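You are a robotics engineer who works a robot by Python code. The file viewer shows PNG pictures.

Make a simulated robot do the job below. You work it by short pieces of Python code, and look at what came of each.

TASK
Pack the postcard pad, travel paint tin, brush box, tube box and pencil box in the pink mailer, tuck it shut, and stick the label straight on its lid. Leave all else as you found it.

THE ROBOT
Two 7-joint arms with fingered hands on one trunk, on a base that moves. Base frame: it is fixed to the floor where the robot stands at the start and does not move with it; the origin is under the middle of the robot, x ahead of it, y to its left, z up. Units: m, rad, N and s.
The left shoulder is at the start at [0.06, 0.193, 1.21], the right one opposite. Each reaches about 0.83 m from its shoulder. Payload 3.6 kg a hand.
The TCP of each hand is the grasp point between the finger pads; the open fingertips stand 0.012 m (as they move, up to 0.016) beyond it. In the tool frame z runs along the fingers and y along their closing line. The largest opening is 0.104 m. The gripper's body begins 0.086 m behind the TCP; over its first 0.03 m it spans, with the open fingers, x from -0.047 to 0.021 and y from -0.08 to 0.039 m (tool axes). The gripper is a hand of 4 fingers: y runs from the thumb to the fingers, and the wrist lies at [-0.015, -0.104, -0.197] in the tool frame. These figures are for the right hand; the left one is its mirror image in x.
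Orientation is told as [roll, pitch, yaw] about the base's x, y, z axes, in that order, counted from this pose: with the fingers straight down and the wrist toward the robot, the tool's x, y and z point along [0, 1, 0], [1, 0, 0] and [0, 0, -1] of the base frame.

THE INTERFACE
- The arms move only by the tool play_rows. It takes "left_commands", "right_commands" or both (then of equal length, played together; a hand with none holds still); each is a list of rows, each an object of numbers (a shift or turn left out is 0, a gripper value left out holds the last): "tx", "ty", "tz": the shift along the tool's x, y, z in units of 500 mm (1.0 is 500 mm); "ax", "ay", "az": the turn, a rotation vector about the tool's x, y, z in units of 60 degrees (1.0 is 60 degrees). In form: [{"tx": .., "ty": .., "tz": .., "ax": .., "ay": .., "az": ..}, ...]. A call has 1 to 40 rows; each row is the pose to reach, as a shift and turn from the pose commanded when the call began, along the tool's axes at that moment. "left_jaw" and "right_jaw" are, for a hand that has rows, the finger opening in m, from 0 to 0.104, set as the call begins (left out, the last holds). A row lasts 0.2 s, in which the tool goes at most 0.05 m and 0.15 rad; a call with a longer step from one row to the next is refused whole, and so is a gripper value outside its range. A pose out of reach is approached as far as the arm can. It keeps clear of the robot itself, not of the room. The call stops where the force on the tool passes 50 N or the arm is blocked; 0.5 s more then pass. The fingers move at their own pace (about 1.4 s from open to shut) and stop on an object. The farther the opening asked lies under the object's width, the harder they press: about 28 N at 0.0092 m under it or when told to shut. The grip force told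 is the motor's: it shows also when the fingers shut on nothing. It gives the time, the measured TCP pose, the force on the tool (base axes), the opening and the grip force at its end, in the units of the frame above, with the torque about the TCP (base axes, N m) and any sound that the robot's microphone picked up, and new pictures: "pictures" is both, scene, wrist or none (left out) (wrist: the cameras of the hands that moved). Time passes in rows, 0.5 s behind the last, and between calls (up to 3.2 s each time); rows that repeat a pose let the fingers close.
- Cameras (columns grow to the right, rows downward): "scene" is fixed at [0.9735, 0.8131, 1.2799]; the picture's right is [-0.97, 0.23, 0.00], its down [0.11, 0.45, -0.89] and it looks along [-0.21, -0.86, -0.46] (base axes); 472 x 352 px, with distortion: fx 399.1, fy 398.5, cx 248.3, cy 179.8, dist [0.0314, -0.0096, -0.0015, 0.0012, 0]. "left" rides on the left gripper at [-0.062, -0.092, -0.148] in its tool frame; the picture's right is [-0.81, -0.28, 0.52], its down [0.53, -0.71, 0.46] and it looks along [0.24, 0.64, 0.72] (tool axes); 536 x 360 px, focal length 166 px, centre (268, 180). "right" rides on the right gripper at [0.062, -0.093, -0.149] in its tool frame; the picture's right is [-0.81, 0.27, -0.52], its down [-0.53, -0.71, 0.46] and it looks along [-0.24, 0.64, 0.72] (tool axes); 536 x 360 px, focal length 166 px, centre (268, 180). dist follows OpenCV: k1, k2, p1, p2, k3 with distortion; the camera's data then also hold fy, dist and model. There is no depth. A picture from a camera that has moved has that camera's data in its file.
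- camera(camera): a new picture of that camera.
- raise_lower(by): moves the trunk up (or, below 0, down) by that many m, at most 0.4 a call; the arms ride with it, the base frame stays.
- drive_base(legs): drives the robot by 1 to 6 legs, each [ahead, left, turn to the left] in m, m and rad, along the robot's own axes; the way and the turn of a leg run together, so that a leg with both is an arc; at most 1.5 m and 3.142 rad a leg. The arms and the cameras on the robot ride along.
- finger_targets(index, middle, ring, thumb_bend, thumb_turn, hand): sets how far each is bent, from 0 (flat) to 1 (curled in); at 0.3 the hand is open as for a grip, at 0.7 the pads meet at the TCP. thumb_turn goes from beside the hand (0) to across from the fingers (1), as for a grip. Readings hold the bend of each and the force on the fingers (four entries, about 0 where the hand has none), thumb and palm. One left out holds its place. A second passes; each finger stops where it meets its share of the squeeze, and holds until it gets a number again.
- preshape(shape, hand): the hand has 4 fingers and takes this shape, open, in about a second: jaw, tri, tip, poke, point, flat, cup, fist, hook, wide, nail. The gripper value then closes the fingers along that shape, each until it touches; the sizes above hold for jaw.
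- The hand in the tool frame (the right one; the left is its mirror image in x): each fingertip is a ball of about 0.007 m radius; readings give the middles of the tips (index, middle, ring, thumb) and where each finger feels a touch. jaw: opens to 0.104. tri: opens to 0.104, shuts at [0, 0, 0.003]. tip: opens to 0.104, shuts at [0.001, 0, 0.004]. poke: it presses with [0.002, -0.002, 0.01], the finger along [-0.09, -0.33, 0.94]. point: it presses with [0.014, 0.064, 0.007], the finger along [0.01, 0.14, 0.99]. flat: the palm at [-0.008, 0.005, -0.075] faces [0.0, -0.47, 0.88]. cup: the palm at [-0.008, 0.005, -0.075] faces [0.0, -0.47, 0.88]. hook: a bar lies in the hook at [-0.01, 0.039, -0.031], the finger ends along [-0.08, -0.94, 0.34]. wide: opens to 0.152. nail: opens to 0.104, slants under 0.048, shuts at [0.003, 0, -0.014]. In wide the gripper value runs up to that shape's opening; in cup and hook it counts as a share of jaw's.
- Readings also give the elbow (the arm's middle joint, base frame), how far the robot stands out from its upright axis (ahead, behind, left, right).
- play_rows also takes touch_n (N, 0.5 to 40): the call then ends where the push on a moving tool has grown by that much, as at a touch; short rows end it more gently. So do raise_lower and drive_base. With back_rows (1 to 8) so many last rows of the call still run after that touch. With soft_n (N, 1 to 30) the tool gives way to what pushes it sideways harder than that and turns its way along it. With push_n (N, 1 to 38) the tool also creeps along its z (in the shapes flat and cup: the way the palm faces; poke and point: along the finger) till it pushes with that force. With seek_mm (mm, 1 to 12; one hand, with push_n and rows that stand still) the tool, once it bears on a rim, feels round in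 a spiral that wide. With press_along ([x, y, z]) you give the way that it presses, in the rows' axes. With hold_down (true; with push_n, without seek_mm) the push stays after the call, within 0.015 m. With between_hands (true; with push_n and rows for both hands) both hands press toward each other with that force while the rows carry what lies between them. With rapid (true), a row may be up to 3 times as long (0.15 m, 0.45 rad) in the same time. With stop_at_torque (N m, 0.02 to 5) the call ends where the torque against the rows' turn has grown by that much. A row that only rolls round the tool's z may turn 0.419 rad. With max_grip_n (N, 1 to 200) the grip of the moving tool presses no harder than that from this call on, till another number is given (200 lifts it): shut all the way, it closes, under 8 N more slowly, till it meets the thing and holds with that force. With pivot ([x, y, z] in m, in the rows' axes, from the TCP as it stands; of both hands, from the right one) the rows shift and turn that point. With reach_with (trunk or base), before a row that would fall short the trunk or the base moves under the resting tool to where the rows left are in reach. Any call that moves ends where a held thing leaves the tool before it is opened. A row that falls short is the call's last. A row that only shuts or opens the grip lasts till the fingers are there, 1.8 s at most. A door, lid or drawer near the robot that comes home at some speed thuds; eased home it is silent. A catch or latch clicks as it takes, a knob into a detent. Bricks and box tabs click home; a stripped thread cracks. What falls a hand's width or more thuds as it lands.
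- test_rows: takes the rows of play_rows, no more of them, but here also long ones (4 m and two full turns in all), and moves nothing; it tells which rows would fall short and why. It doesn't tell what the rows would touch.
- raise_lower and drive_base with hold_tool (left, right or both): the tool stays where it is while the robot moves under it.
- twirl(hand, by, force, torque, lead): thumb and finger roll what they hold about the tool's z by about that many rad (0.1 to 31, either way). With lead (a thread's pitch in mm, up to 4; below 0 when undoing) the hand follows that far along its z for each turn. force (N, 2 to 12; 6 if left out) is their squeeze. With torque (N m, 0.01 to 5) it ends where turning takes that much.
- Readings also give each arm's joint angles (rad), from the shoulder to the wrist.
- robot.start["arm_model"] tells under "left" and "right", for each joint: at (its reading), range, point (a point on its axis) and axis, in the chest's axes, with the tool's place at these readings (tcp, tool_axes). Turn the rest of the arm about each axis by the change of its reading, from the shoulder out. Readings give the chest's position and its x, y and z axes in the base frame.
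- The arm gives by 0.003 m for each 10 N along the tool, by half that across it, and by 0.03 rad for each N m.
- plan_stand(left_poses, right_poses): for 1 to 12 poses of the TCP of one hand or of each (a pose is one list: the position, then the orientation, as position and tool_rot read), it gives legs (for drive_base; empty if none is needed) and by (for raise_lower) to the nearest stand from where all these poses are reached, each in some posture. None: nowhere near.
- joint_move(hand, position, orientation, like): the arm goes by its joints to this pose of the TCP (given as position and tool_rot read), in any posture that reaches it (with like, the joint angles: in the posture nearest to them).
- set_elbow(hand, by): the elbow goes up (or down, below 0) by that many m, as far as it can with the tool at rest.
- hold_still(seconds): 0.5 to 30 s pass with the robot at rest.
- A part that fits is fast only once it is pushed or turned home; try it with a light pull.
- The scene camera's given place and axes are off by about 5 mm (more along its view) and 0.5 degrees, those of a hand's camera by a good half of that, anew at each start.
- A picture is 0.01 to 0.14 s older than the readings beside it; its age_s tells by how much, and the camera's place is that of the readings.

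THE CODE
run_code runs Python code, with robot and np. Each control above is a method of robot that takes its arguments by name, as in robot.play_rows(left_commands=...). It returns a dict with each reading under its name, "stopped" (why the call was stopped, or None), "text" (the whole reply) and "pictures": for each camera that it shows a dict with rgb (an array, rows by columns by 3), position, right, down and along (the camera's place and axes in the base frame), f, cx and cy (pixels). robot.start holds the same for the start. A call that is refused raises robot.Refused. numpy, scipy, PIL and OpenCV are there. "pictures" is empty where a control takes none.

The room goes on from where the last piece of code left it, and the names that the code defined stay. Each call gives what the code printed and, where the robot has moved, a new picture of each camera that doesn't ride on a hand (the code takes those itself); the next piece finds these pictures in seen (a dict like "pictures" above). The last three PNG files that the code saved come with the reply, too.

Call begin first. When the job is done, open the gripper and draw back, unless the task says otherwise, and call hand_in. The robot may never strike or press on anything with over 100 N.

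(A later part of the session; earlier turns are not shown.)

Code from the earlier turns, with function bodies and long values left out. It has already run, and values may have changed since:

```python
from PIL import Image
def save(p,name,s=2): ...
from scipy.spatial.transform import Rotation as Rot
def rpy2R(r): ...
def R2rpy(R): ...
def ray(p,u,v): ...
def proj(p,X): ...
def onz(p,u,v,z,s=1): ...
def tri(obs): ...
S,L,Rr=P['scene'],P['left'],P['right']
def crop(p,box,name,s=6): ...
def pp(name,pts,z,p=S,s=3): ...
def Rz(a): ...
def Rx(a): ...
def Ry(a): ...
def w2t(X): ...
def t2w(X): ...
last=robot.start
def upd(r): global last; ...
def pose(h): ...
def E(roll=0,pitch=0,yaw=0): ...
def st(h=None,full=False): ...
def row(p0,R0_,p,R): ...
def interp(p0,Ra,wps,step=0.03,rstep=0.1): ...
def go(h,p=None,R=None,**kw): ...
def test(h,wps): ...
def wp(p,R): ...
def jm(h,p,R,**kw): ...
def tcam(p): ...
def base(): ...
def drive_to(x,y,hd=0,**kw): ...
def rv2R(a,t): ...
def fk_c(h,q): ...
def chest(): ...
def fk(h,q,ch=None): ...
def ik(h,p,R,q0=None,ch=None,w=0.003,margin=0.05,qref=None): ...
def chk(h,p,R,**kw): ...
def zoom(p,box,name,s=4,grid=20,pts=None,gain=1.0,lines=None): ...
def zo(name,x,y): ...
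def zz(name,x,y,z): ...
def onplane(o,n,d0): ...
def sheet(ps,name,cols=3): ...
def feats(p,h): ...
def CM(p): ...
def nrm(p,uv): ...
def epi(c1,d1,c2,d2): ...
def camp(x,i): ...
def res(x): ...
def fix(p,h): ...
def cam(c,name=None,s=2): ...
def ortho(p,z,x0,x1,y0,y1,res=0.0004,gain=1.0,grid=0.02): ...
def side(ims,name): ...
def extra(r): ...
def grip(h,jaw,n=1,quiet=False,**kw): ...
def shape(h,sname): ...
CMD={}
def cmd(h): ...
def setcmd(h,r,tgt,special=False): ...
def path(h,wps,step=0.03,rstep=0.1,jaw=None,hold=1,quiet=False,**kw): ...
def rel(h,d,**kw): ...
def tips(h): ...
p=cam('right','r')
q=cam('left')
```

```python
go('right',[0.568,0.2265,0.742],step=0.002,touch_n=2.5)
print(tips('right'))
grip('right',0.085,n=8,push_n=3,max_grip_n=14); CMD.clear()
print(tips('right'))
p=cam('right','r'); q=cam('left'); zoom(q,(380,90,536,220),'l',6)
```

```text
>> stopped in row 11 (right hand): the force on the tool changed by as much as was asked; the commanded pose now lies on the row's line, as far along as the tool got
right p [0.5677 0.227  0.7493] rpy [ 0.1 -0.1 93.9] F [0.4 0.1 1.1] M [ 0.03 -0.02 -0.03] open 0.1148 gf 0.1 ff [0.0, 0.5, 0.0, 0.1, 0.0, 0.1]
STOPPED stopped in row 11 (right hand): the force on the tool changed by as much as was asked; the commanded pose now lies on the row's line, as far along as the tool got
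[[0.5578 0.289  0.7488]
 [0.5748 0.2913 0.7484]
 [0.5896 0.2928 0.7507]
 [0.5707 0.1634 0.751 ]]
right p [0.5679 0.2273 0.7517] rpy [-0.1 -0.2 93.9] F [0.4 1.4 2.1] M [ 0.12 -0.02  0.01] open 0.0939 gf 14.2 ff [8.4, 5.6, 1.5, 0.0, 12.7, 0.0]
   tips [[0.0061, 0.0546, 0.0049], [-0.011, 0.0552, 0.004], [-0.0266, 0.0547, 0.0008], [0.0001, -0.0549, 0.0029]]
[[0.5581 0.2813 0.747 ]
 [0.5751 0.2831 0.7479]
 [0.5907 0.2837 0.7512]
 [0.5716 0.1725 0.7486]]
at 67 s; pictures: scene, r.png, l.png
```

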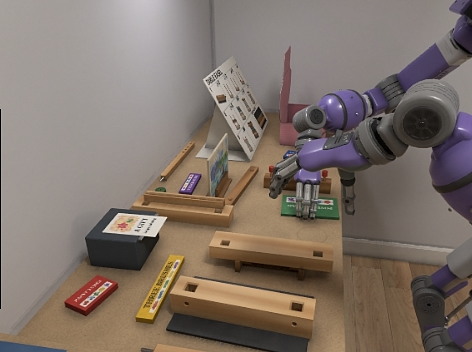

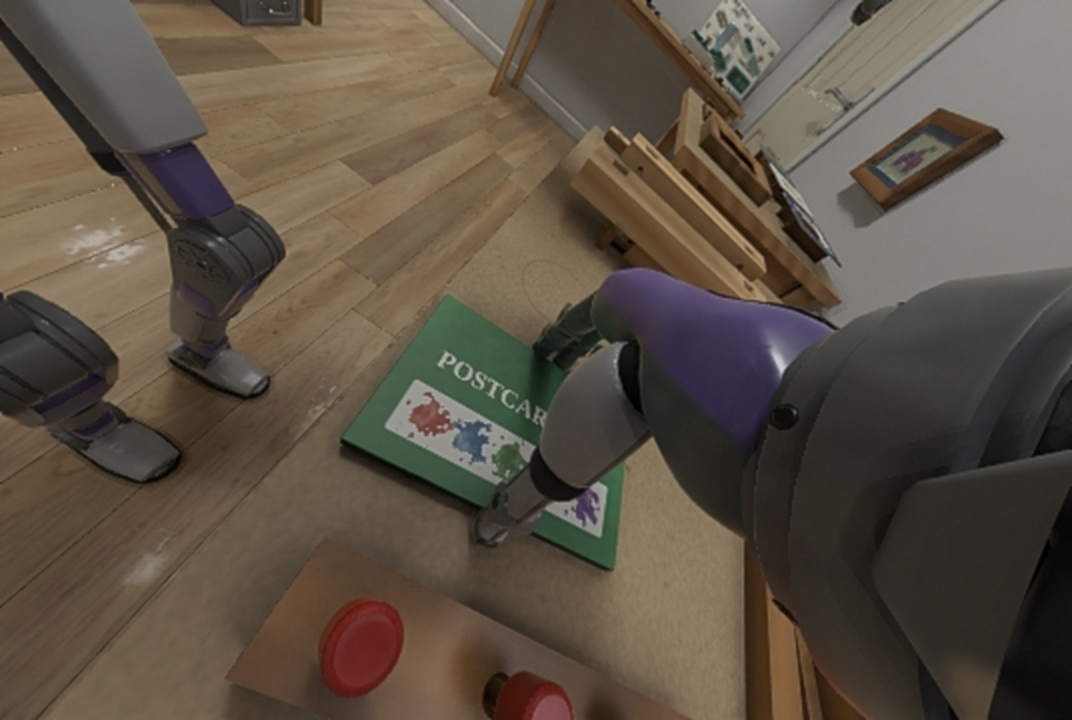

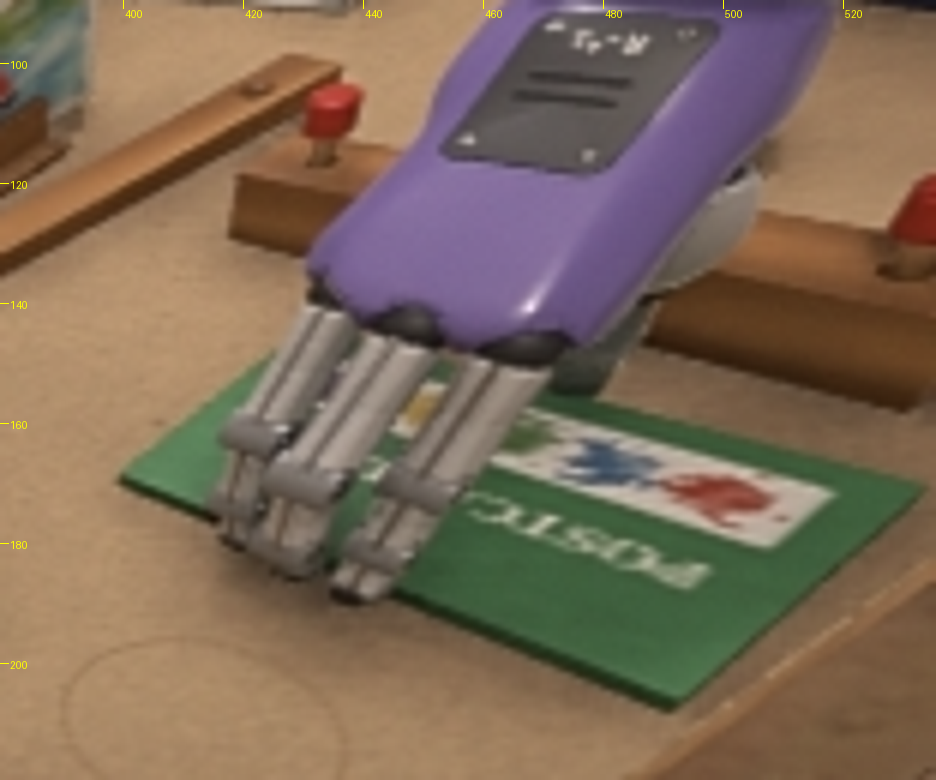

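```python
rel('right',[0,0,0.015],step=0.003)
q1=cam('left'); p1=cam('right')
r=upd(robot.hold_still(seconds=4)); st('right'); print(last['right_fingertips'])
q=cam('left'); p=cam('right','r'); zoom(q,(380,80,536,210),'l',6)
print(np.abs(q['rgb'].astype(int)-q1['rgb'])[120:210,390:536].mean())
side([Image.fromarray(x['rgb'][130:300,150:330]).resize((720,680),Image.BICUBIC) for x in (p1,p)],'o1')
```

```text
right p [0.5683 0.2283 0.7642] rpy [ 0.   0.  93.9] F [ 0.6 -0.3 -0.6] M [-0.04  0.01  0.04] open 0.0939 gf 14.0 ff [8.1, 4.1, 1.1, 0.0, 13.1, 0.0]
right p [0.5682 0.2281 0.7639] rpy [ 0.1  0.  93.9] F [ 0.2  0.4 -0.9] M [-0.01  0.02  0.03] open 0.0937 gf 13.0 ff [8.6, 3.8, 0.8, 0.1, 12.9, 0.0]
[[0.0057, 0.0543, 0.0043], [-0.011, 0.0552, 0.004], [-0.0271, 0.0543, 0.0003], [0.0001, -0.0549, 0.0029]]
2.6340436326737695
at 73 s; pictures: scene, r.png, l.png, o1.png
```

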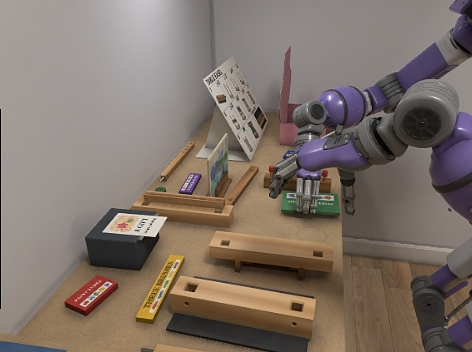

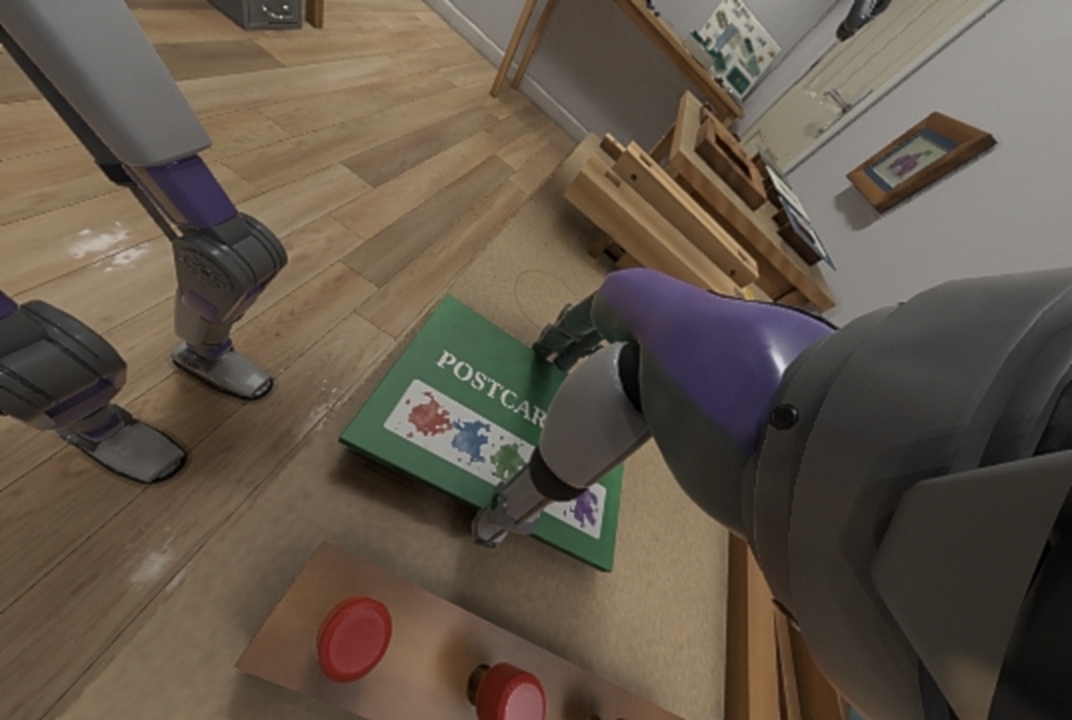

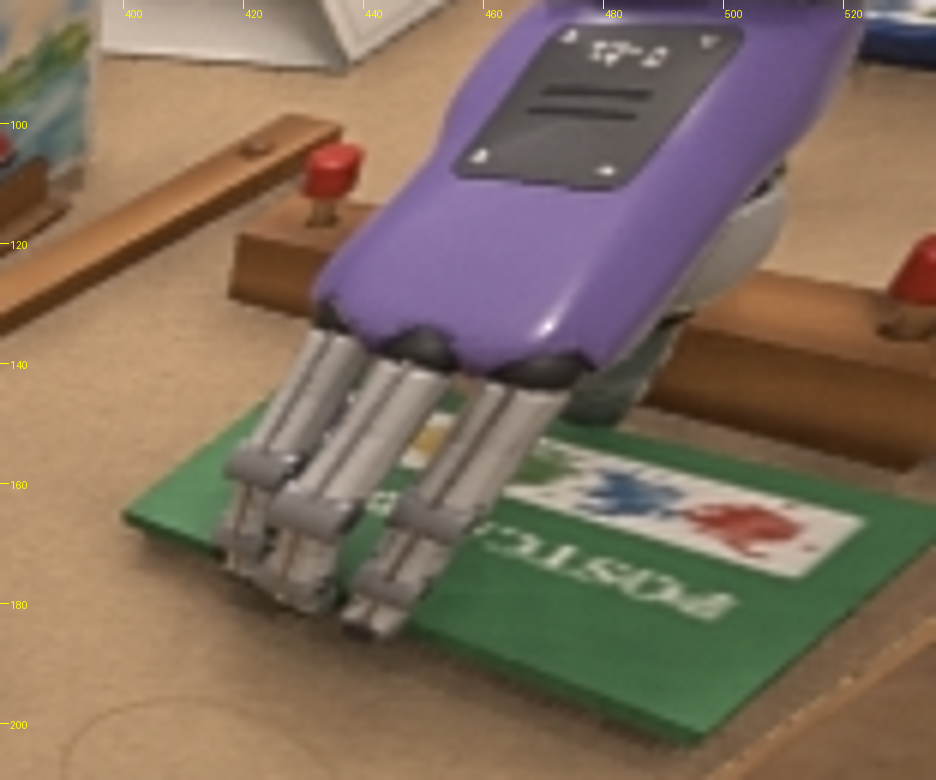

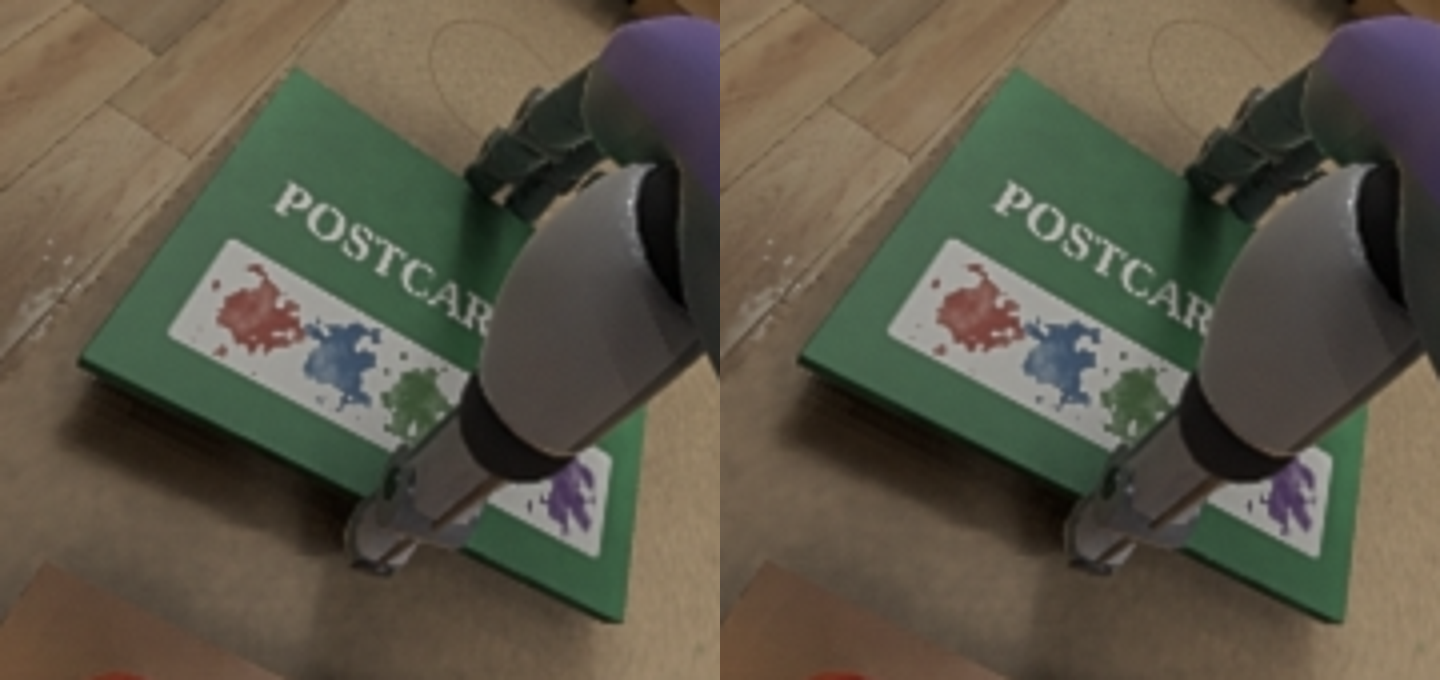

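```python
go('right',[0.568,0.228,0.865],step=0.012)
go('right',[0.57,0.10,0.87],E(0,0,0),step=0.015,rstep=0.06)
drive_to(0.11,0.02,0); CMD.clear()
go('left',[0.55,0.08,0.98],E(-18,-10,-12))
cam('left','l'); cam('right','r')
```

```text
right p [0.5682 0.2274 0.8638] rpy [ 0.   0.  93.9] F [-0.  -0.1 -1.1] M [ 0.01 -0.    0.  ] open 0.0938 gf 14.6 ff [8.6, 4.0, 1.0, 0.0, 13.4, 0.0]
  >> stopped in row 12 (right hand): the held thing left the tool; the commanded pose is now the measured one
right p [0.5682 0.1806 0.8669] rpy [-0.2 -0.1 59. ] F [-0.5  0.1 -0.3] M [ 0.02 -0.   -0.01] open 0.0843 gf 14.4 ff [0.0, 0.0, 0.1, 0.0, 0.1, 0.0]
STOPPED stopped in row 12 (right hand): the held thing left the tool; the commanded pose is now the measured one
left p [0.5366 0.3171 0.9686] rpy [ -9.5  -9.9 -10.5] F [ 0.1 -0.9  0.5] M [0.04 0.04 0.  ] open 0.1035 gf 0.0 ff [0.0, 0.0, 0.0, 0.0, 0.1, 0.0]
   q [0.325, 0.693, 0.408, 2.278, 1.019, -1.408, 0.117] elbow [0.176 0.416 0.975] tips [[-0.0063, 0.0585, 0.0037], [0.011, 0.0592, 0.004], [0.0282, 0.0598, -0.0004], [0.0001, -0.0592, 0.0021]] bend [0.3, 0.3, 0.3, 0.3, 0.97]
right p [ 0.5515 -0.0778  0.8676] rpy [-0.2 -0.1 59.2] F [ 0.1  0.4 -0.3] M [ 0.07 -0.   -0.01] open 0.0826 gf 0.0 ff [0.0, 0.0, 0.0, 0.1, 0.0, 0.0]
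   q [0.922, 0.775, -0.719, 2.04, 1.031, -1.175, -0.175] elbow [ 0.309 -0.375  1.012] tips [[0.0065, 0.0487, 0.0041], [-0.0105, 0.0492, 0.0042], [-0.0271, 0.0503, -0.0003], [0.0001, -0.0498, 0.0029]] bend [0.38, 0.38, 0.37, 0.39, 0.98]
base [0.1132 0.0218] 0.14929370694001295 trunk [-0.44, 0.096] chest [0.1582 0.0182 1.2174] out [0.503, 0.26, 0.471, 0.476]
left p [0.5494 0.0818 0.9812] rpy [-18.2 -10.2 -12. ] F [ 0.3 -0.4  0.4] M [-0.01 -0.03  0.  ] open 0.1035 gf 0.1 ff [0.1, 0.0, 0.0, 0.0, 0.0, 0.0]
at 83 s; pictures: scene, l.png, r.png
```

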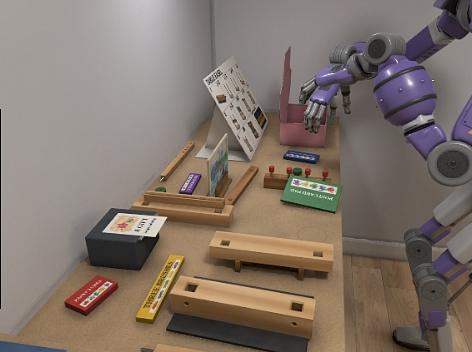

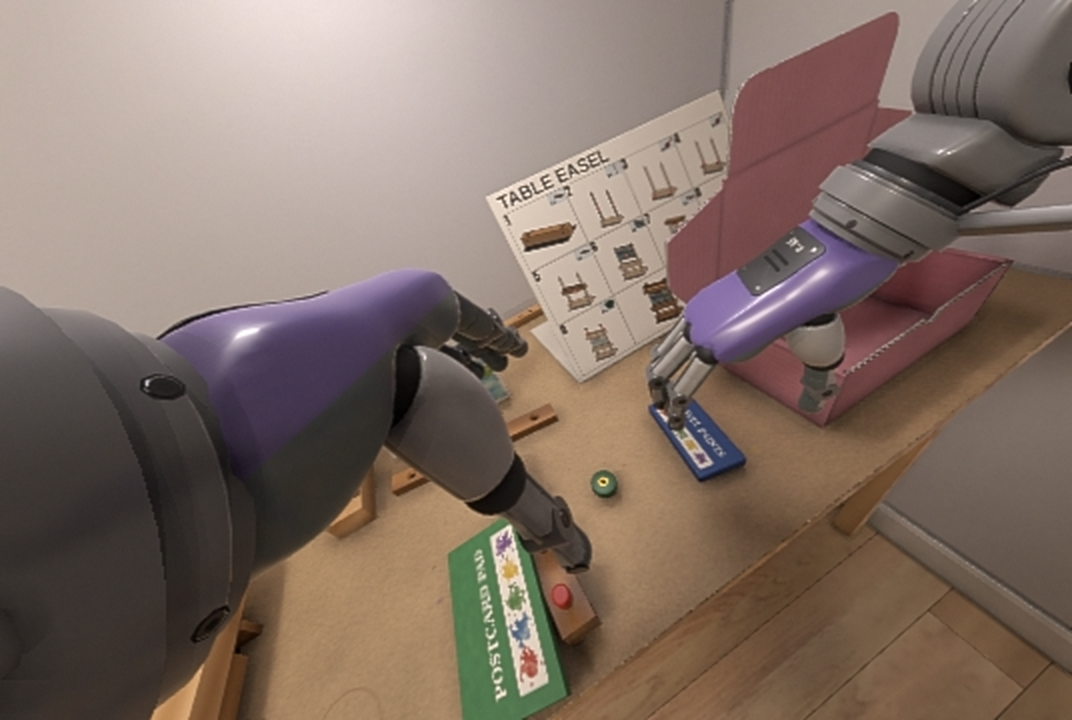

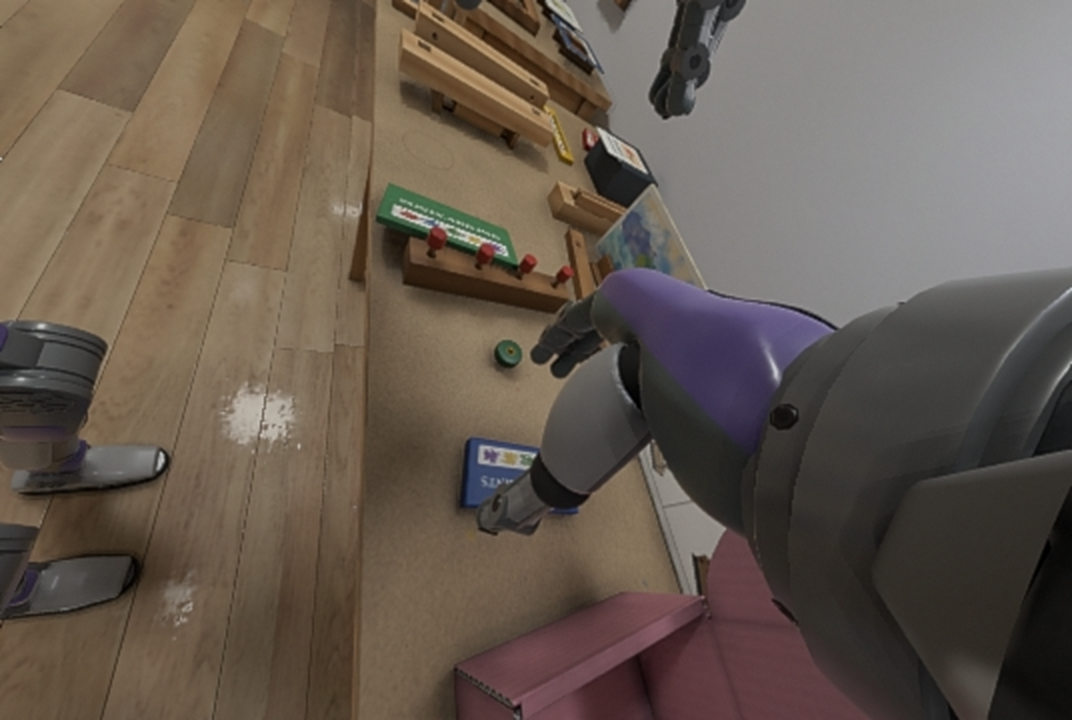

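```python
class Halt(Exception): pass
_path=path
def path(h,wps,**kw):
    ok=kw.pop('ok',False)
    r=_path(h,wps,**kw)
    if r['stopped'] and not ok and not ('as much as was asked' in r['stopped']): raise Halt(r['stopped'])
    return r
_drive=drive_to
def drive_to(x,y,hd=0,**kw):
    r=_drive(x,y,hd,**kw); CMD.clear()
    if r['stopped']: raise Halt(r['stopped'])
    return r
go('left',[0.53,0.32,0.97],E(-10,-10,-10),quiet=True)
go('right',[0.54,-0.12,0.92],E(0,0,20),jaw=0.12,quiet=True)
drive_to(0.13,0.22,0)
p=cam('right','r')
go('left',[0.52,0.36,0.90],E(0,0,-15))
q=cam('left','l')
zoom(p,(0,90,260,330),'pa',4,gain=1.4); zoom(q,(290,70,536,290),'pb',4)
```

```text
left p [0.5463 0.5186 0.9697] rpy [-10.4  -9.8 -10.2] F [-0.3  0.3 -0.1] M [0.02 0.01 0.01] open 0.1035 gf 0.1 ff [0.0, 0.0, 0.1, 0.1, 0.0, 0.0]
   q [0.297, 0.717, 0.429, 2.288, 1.047, -1.393, 0.138] elbow [0.183 0.627 0.978] tips [[-0.0063, 0.0585, 0.0037], [0.011, 0.0592, 0.004], [0.0282, 0.0598, -0.0004], [0.0001, -0.0592, 0.0021]] bend [0.3, 0.3, 0.3, 0.3, 0.97]
right p [0.5518 0.0776 0.9199] rpy [-0.1  0.  19.8] F [-0.7 -0.1 -0.2] M [ 0.02 -0.01 -0.05] open 0.1173 gf 0.0 ff [0.1, 0.0, 0.0, 0.1, 0.1, 0.1]
   q [0.822, 0.813, -0.567, 2.356, 0.628, -1.489, 0.611] elbow [ 0.299 -0.188  1.008] tips [[0.0057, 0.0649, 0.0003], [-0.011, 0.0667, -0.001], [-0.0281, 0.0674, -0.0033], [0.0, -0.0666, -0.0027]] bend [0.25, 0.26, 0.25, 0.01, 0.98]
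base [0.1278 0.2199] 0.14929370694001295 trunk [-0.439, 0.097] chest [0.1699 0.2195 1.2167] out [0.509, 0.26, 0.478, 0.484]
left p [0.5194 0.3594 0.8989] rpy [  0.1   0.  -15.1] F [-0.2  0.  -0.8] M [-0.06 -0.02 -0.01] open 0.1035 gf 0.0 ff [0.0, 0.1, 0.0, 0.0, 0.1, 0.1]
at 91 s; pictures: scene, l.png, pa.png, pb.png
```

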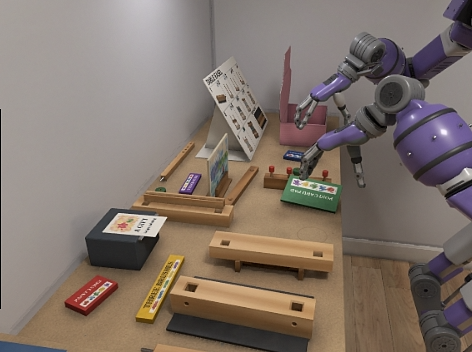

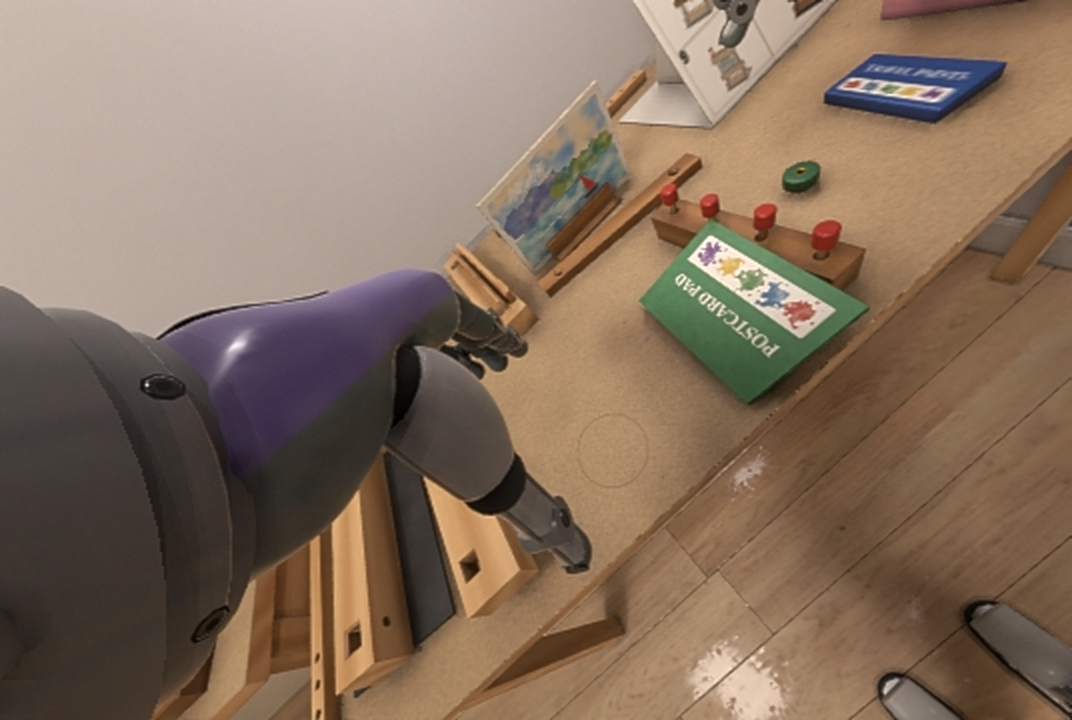

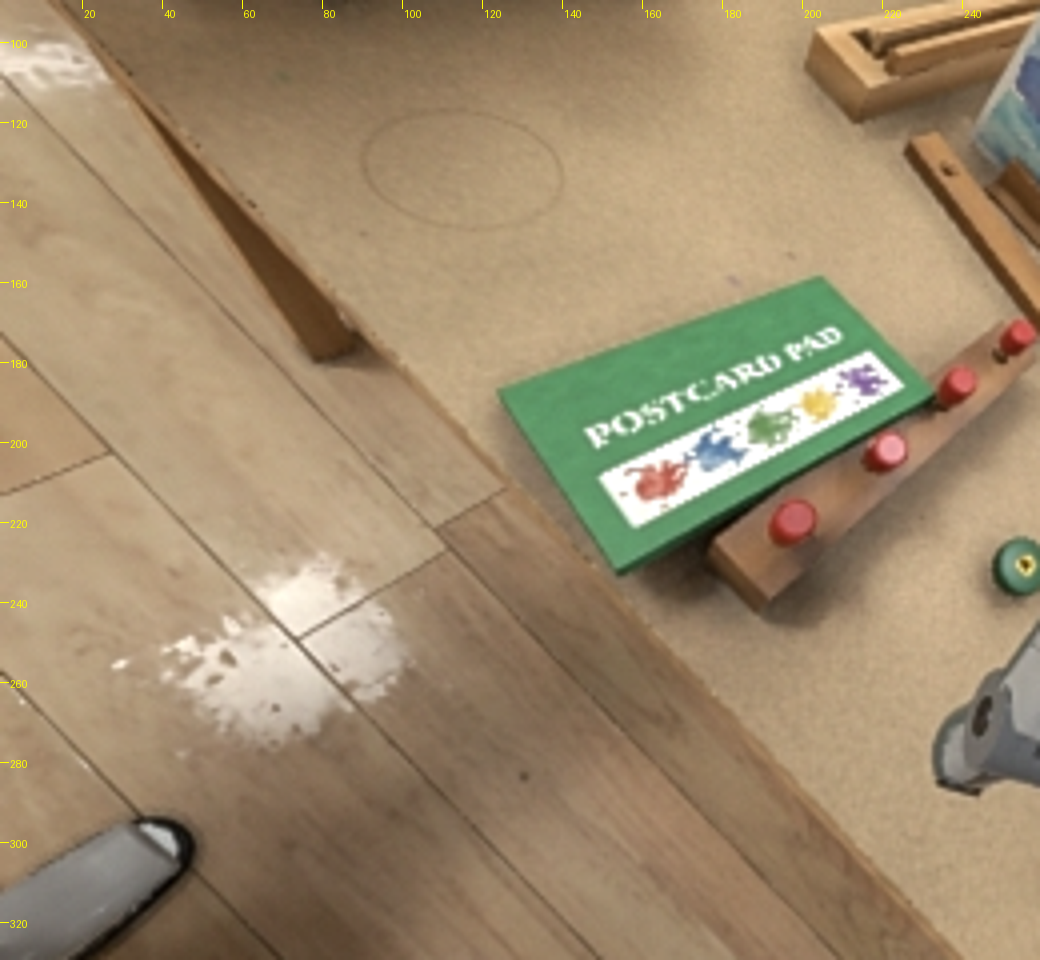

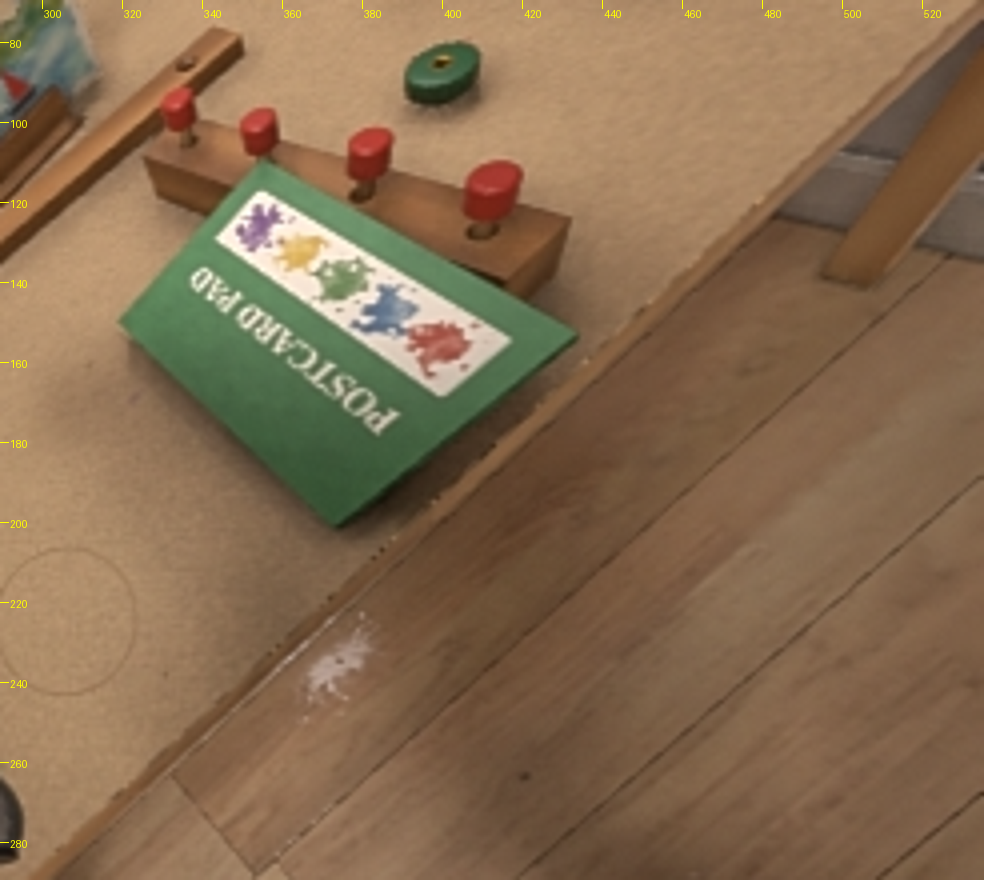

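```python
for a,b in [((497,390),(337,523)),((822,276),(120,321)),((935,393),(264,158)),((617,570),(579,334)),((709,547),(507,281)),((763,600),(572,219))]:
    print(tri([zo('pa',*a),zo('pb',*b)]))
S1=seen['scene']
side([Image.fromarray(x['rgb'][150:235,250:355]).resize((735,595),Image.BICUBIC) for x in (S,S1)],'o1')
```

```text
(array([0.5012, 0.2441, 0.7491]), array([0.0001, 0.0001]))
(array([0.6468, 0.222 , 0.7537]), array([0.0004, 0.0004]))
(array([0.6299, 0.1299, 0.7852]), array([0.0004, 0.0004]))
(array([0.4857, 0.1518, 0.7757]), array([0.0003, 0.0003]))
(array([0.5148, 0.1391, 0.7713]), array([0.0014, 0.0014]))
(array([0.5149, 0.1092, 0.7736]), array([0.0008, 0.0008]))
at 91 s; pictures: o1.png
```

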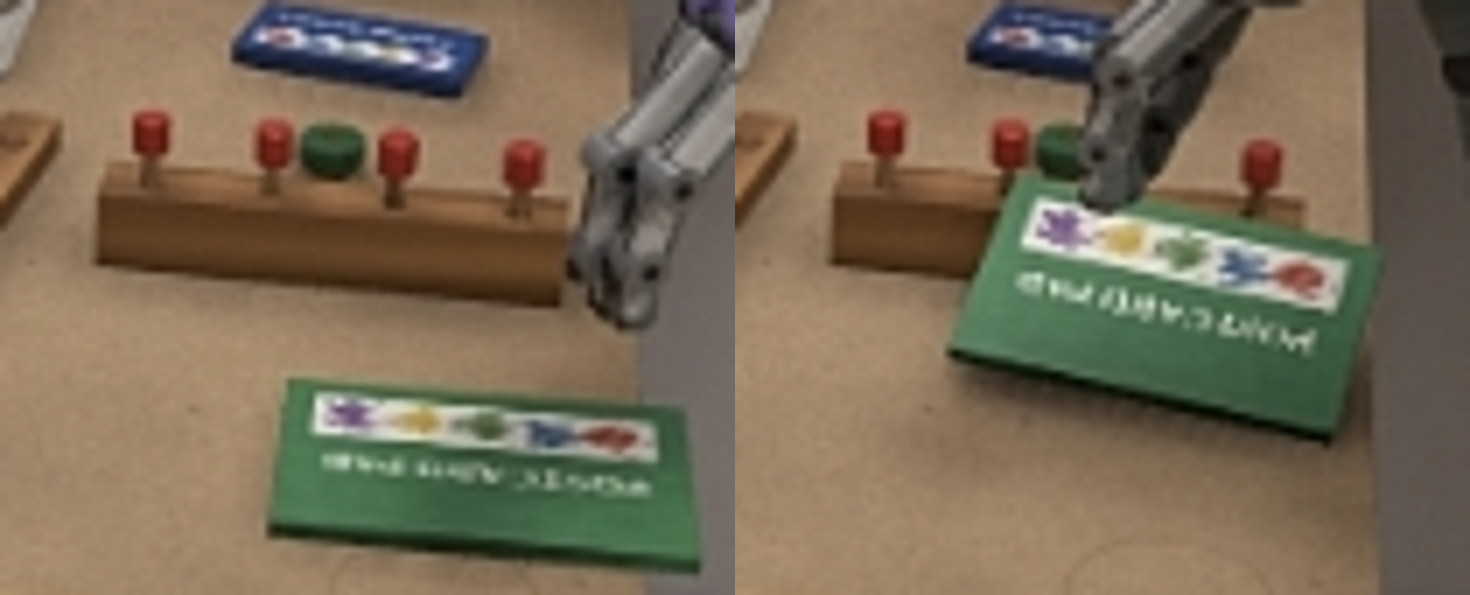

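```python
go('left',[0.53,0.54,0.95],E(-12,-5,-15),quiet=True)
shape('right','jaw')
go('right',[0.55,0.15,0.90],E(0,0,50),jaw=0.01,quiet=True)
go('right',[0.57,0.222,0.86],E(0,0,82),quiet=True)
go('right',[0.57,0.222,0.785],step=0.015)
go('right',[0.57,0.222,0.755],step=0.002,touch_n=2)
print(tips('right'))
rel('right',[0.004,0.075,0],step=0.004,push_n=3)
print(tips('right'))
q=cam('left','l')
```

```text
jaw 0.0966 [[0.006, 0.0557, 0.0041], [-0.011, 0.0593, 0.0035], [-0.0283, 0.06, -0.0002], [0.0002, -0.0592, 0.0028]]
right p [0.5706 0.2221 0.7853] rpy [ 0.2  0.2 82.1] F [-0.3 -1.1 -0.3] M [ 0.   -0.03 -0.01] open 0.0107 gf 0.0 ff [0.0, 0.0, 0.1, 0.0, 0.0, 0.1]
  >> stopped in row 9 (right hand): the force on the tool changed by as much as was asked; the commanded pose now lies on the row's line, as far along as the tool got
right p [0.5707 0.2211 0.7719] rpy [ 0.2  0.2 82.1] F [-0.4  0.   1.5] M [ 0.    0.   -0.01] open 0.0089 gf 0.0 ff [0.1, 0.0, 0.0, 0.0, 1.0, 0.0]
STOPPED stopped in row 9 (right hand): the force on the tool changed by as much as was asked; the commanded pose now lies on the row's line, as far along as the tool got
[[0.5662 0.2335 0.7677]
 [0.5832 0.2319 0.7676]
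 [0.6005 0.229  0.7705]
 [0.5693 0.2087 0.7696]]
right p [0.5752 0.296  0.7523] rpy [ 0.2  0.3 82.1] F [-0.1 -2.2  5.4] M [-0.08  0.02  0.02] open 0.0099 gf 0.1 ff [0.0, 0.0, 0.0, 0.1, 5.3, 0.1]
[[0.5707 0.3084 0.7481]
 [0.5877 0.3069 0.748 ]
 [0.605  0.304  0.7509]
 [0.5724 0.2823 0.7492]]
at 106 s; pictures: scene, l.png
```

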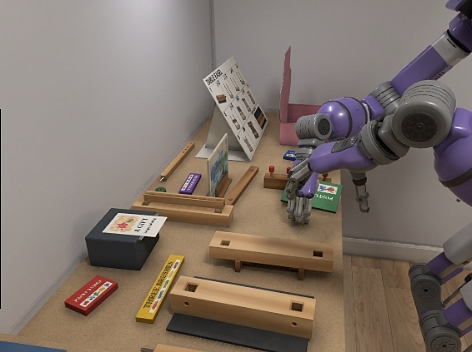

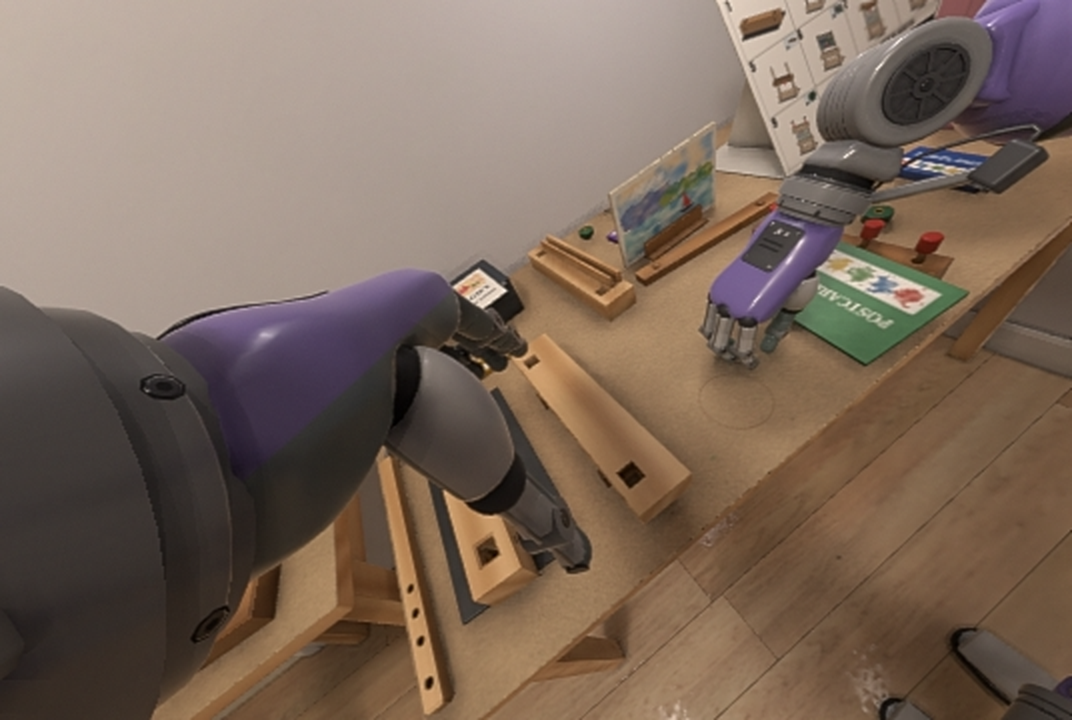

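```python
rel('right',[0,0,0.14],quiet=True)
go('right',[0.54,-0.02,0.93],E(8,0,25),quiet=True)
shape('left','flat')
chk('left',[0.56,0.31,0.76],E(0,0,-80))
go('left',[0.56,0.33,0.88],E(0,0,-80)); st('left',True)
print(tips('left'))
p=cam('right','r'); q=cam('left','l')
```

```text
flat 0.0001 [[-0.0121, 0.0939, -0.0199], [0.0117, 0.1009, -0.0148], [0.0323, 0.092, -0.0163], [-0.0482, 0.0511, -0.0452]]
left [0.56 0.31 0.76] [  0.   0. -80.] q [ 0.68  0.38 -0.39  1.68  0.98 -1.4  -0.99] err 0.000 0.000 elbow [0.287 0.518 0.929]
left p [0.5586 0.3283 0.8792] rpy [  0.    0.3 -80.1] F [-0.2  0.1 -0.1] M [-0.02  0.   -0.01] open 0.0001 gf 0.1 ff [0.0, 0.0, 0.0, 0.0, 0.1, 0.0]
left p [0.5586 0.3283 0.8792] rpy [  0.    0.3 -80.1] F [-0.2  0.1 -0.1] M [-0.02  0.   -0.01] open 0.0001 gf 0.1 ff [0.0, 0.0, 0.0, 0.0, 0.1, 0.0]
   q [0.866, 0.59, -0.463, 1.927, 1.206, -1.504, -0.689] elbow [0.321 0.575 0.978] tips [[-0.011, 0.093, -0.0202], [0.0118, 0.1061, -0.0204], [0.0333, 0.0975, -0.0246], [-0.038, 0.0567, -0.047]] bend [0.02, 0.0, 0.0, 0.7, 0.0]
base [0.1278 0.2204] 0.14929370694001295 trunk [-0.439, 0.097] chest [0.1688 0.2216 1.2186] out [0.488, 0.26, 0.432, 0.561]
[[0.5637 0.2347 0.8988]
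 [0.5884 0.2257 0.899 ]
 [0.6081 0.2378 0.9032]
 [0.5309 0.2656 0.9259]]
at 114 s; pictures: scene, r.png, l.png
```

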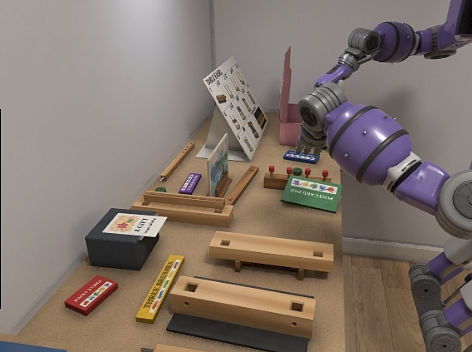

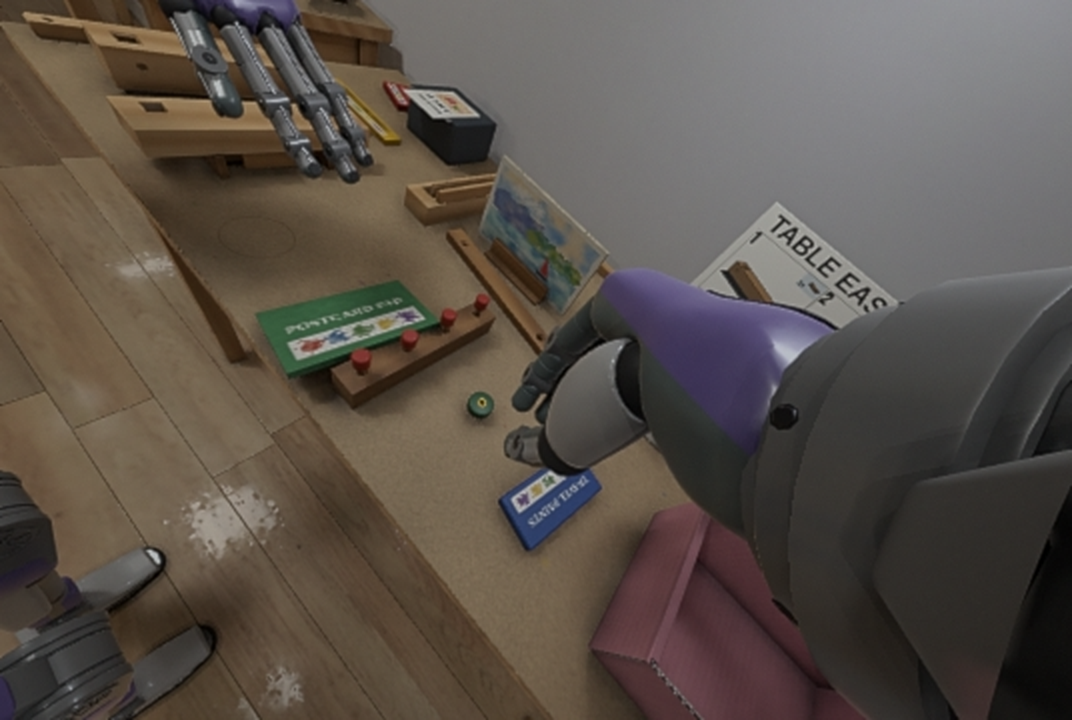

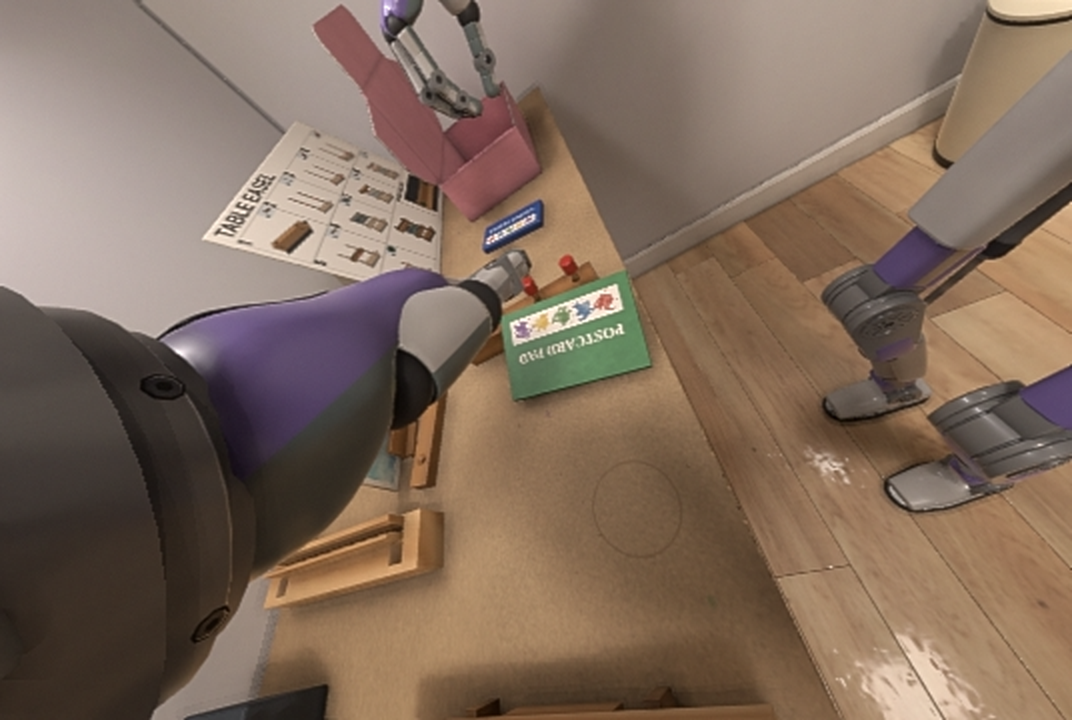

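```python
R=E(0,0,-84); off=R@np.array([0.012,0.106,-0.020])
go('left',np.array([0.562,0.198,0.80])-off,R)
go('left',np.array([0.562,0.198,0.755])-off,R,step=0.002,touch_n=2)
print(tips('left'))
rel('left',[0.0,0.07,0],step=0.004,push_n=3,press_along=[0,0,1])
print(tips('left'))
p=cam('right','r'); q=cam('left','l')
```

```text
left p [0.5379 0.3023 0.7797] rpy [ -0.2   0.  -83.7] F [-0.5 -0.7  0.1] M [ 0.02 -0.04  0.01] open 0.0001 gf 0.0 ff [0.0, 0.0, 0.0, 0.0, 0.0, 0.1]
  >> stopped in row 19 (left hand): the force on the tool changed by as much as was asked; the commanded pose now lies on the row's line, as far along as the tool got
left p [0.5383 0.3021 0.7497] rpy [ -0.1  -0.7 -83.7] F [-0.   0.3  1.5] M [-0.17 -0.03  0.01] open 0.0001 gf 0.0 ff [0.1, 1.2, 0.0, 0.1, 0.1, 0.0]
STOPPED stopped in row 19 (left hand): the force on the tool changed by as much as was asked; the commanded pose now lies on the row's line, as far along as the tool got
[[0.5375 0.2087 0.771 ]
 [0.5601 0.1981 0.7717]
 [0.582  0.2091 0.7754]
 [0.5039 0.2416 0.7967]]
left p [0.5391 0.3714 0.7282] rpy [ -0.2  -0.3 -83.7] F [ 0.4 -0.1 -0.7] M [ 0.   -0.03  0.01] open 0.0001 gf 0.1 ff [0.0, 0.0, 0.1, 0.0, 0.1, 0.0]
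[[0.5385 0.2779 0.7489]
 [0.5609 0.2671 0.7474]
 [0.583  0.2783 0.7532]
 [0.505  0.3105 0.7749]]
at 124 s; pictures: scene, r.png, l.png
```

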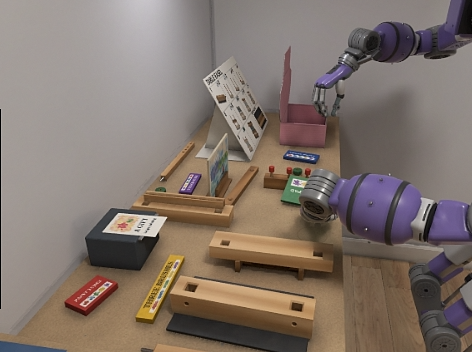

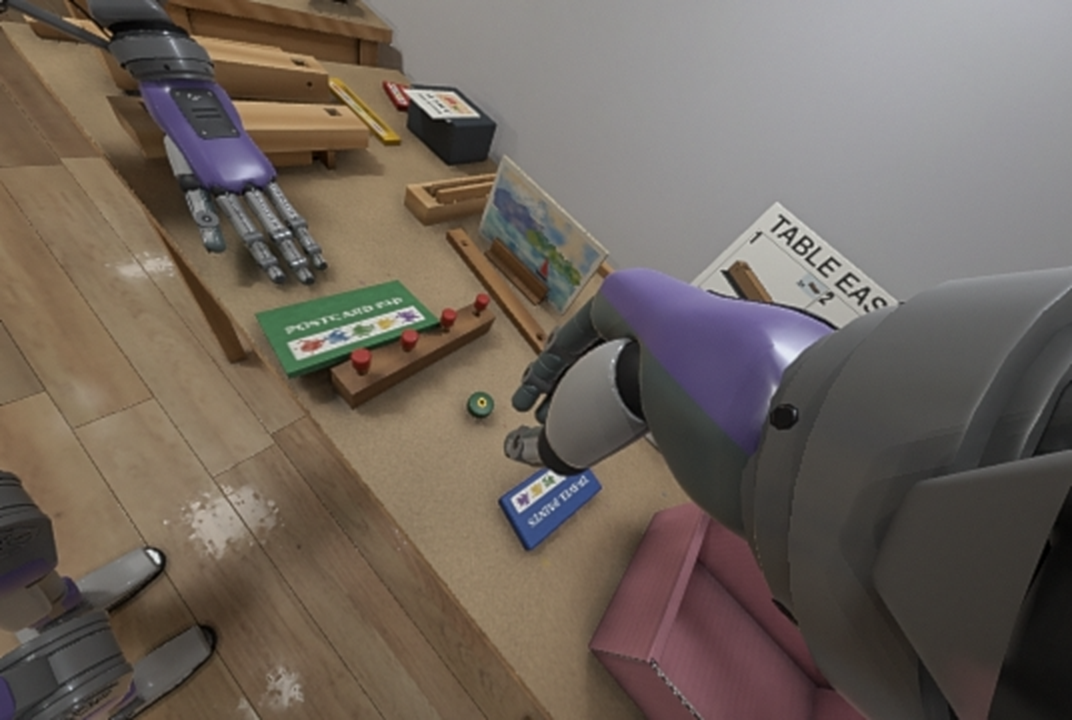

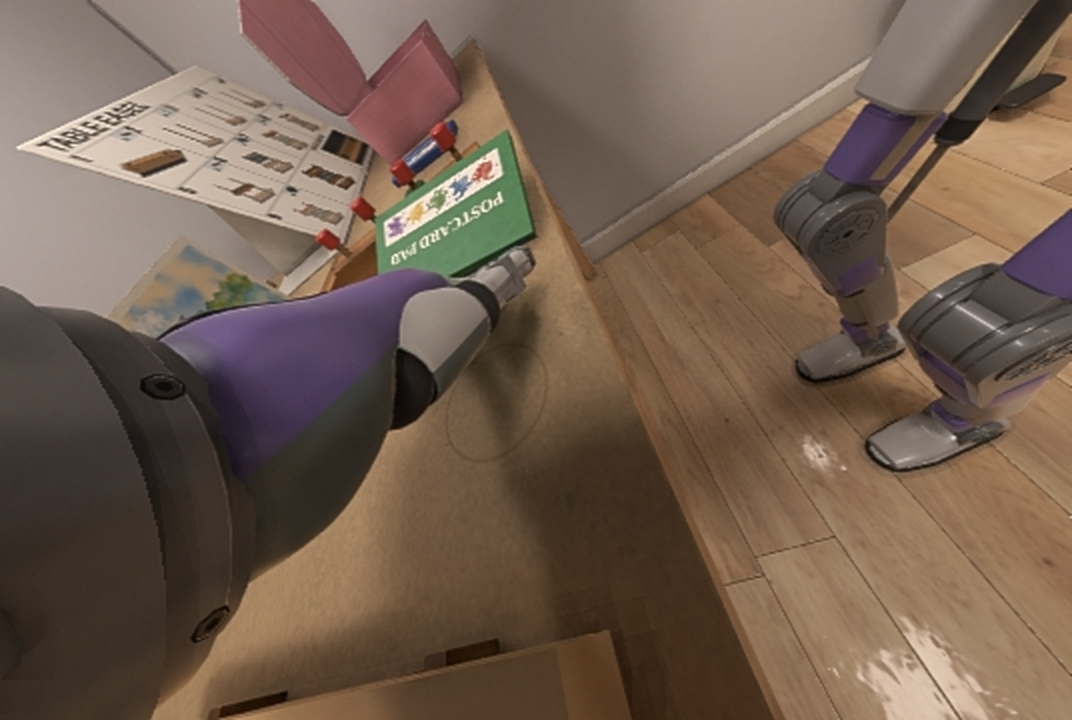

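```python
rel('left',[0,0,0.05],quiet=True)
go('left',np.array([0.562,0.203,0.79])-off,R,quiet=True)
go('left',np.array([0.562,0.203,0.755])-off,R,step=0.002,touch_n=2.5)
rel('left',[0,0,0],hold=10,push_n=6,press_along=[0,0,1])
print(tips('left'))
rel('left',[0.0,0.02,0],step=0.001,push_n=6,press_along=[0,0,1])
print(tips('left'))
p=cam('right'); zoom(p,(100,90,270,220),'r',6,gain=1.4)
```

```text
>> stopped in row 14 (left hand): the force on the tool changed by as much as was asked; the commanded pose now lies on the row's line, as far along as the tool got
left p [0.5392 0.308  0.7473] rpy [  0.1  -0.3 -84.1] F [0.3 2.5 1.7] M [-0.17 -0.04 -0.02] open 0.0001 gf 0.1 ff [0.1, 1.8, 0.0, 0.1, 0.0, 0.1]
STOPPED stopped in row 14 (left hand): the force on the tool changed by as much as was asked; the commanded pose now lies on the row's line, as far along as the tool got
left p [0.539  0.3093 0.743 ] rpy [  0.1  -1.  -83.9] F [0.  1.4 5.5] M [-0.7  -0.14  0.05] open 0.0001 gf 0.0 ff [0.0, 6.5, 0.1, 0.1, 0.0, 0.1]
[[0.5378 0.216  0.7648]
 [0.561  0.2049 0.7663]
 [0.5824 0.2163 0.7693]
 [0.5043 0.249  0.7902]]
left p [0.538  0.3277 0.7368] rpy [  0.1  -0.3 -84.2] F [-0.7  0.5  3. ] M [-0.29 -0.1  -0.02] open 0.0001 gf 0.1 ff [0.0, 2.6, 0.1, 0.0, 0.0, 0.0]
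[[0.536  0.2343 0.759 ]
 [0.5594 0.2208 0.7609]
 [0.581  0.2342 0.7621]
 [0.5031 0.2672 0.7834]]
at 136 s; pictures: scene, r.png
```

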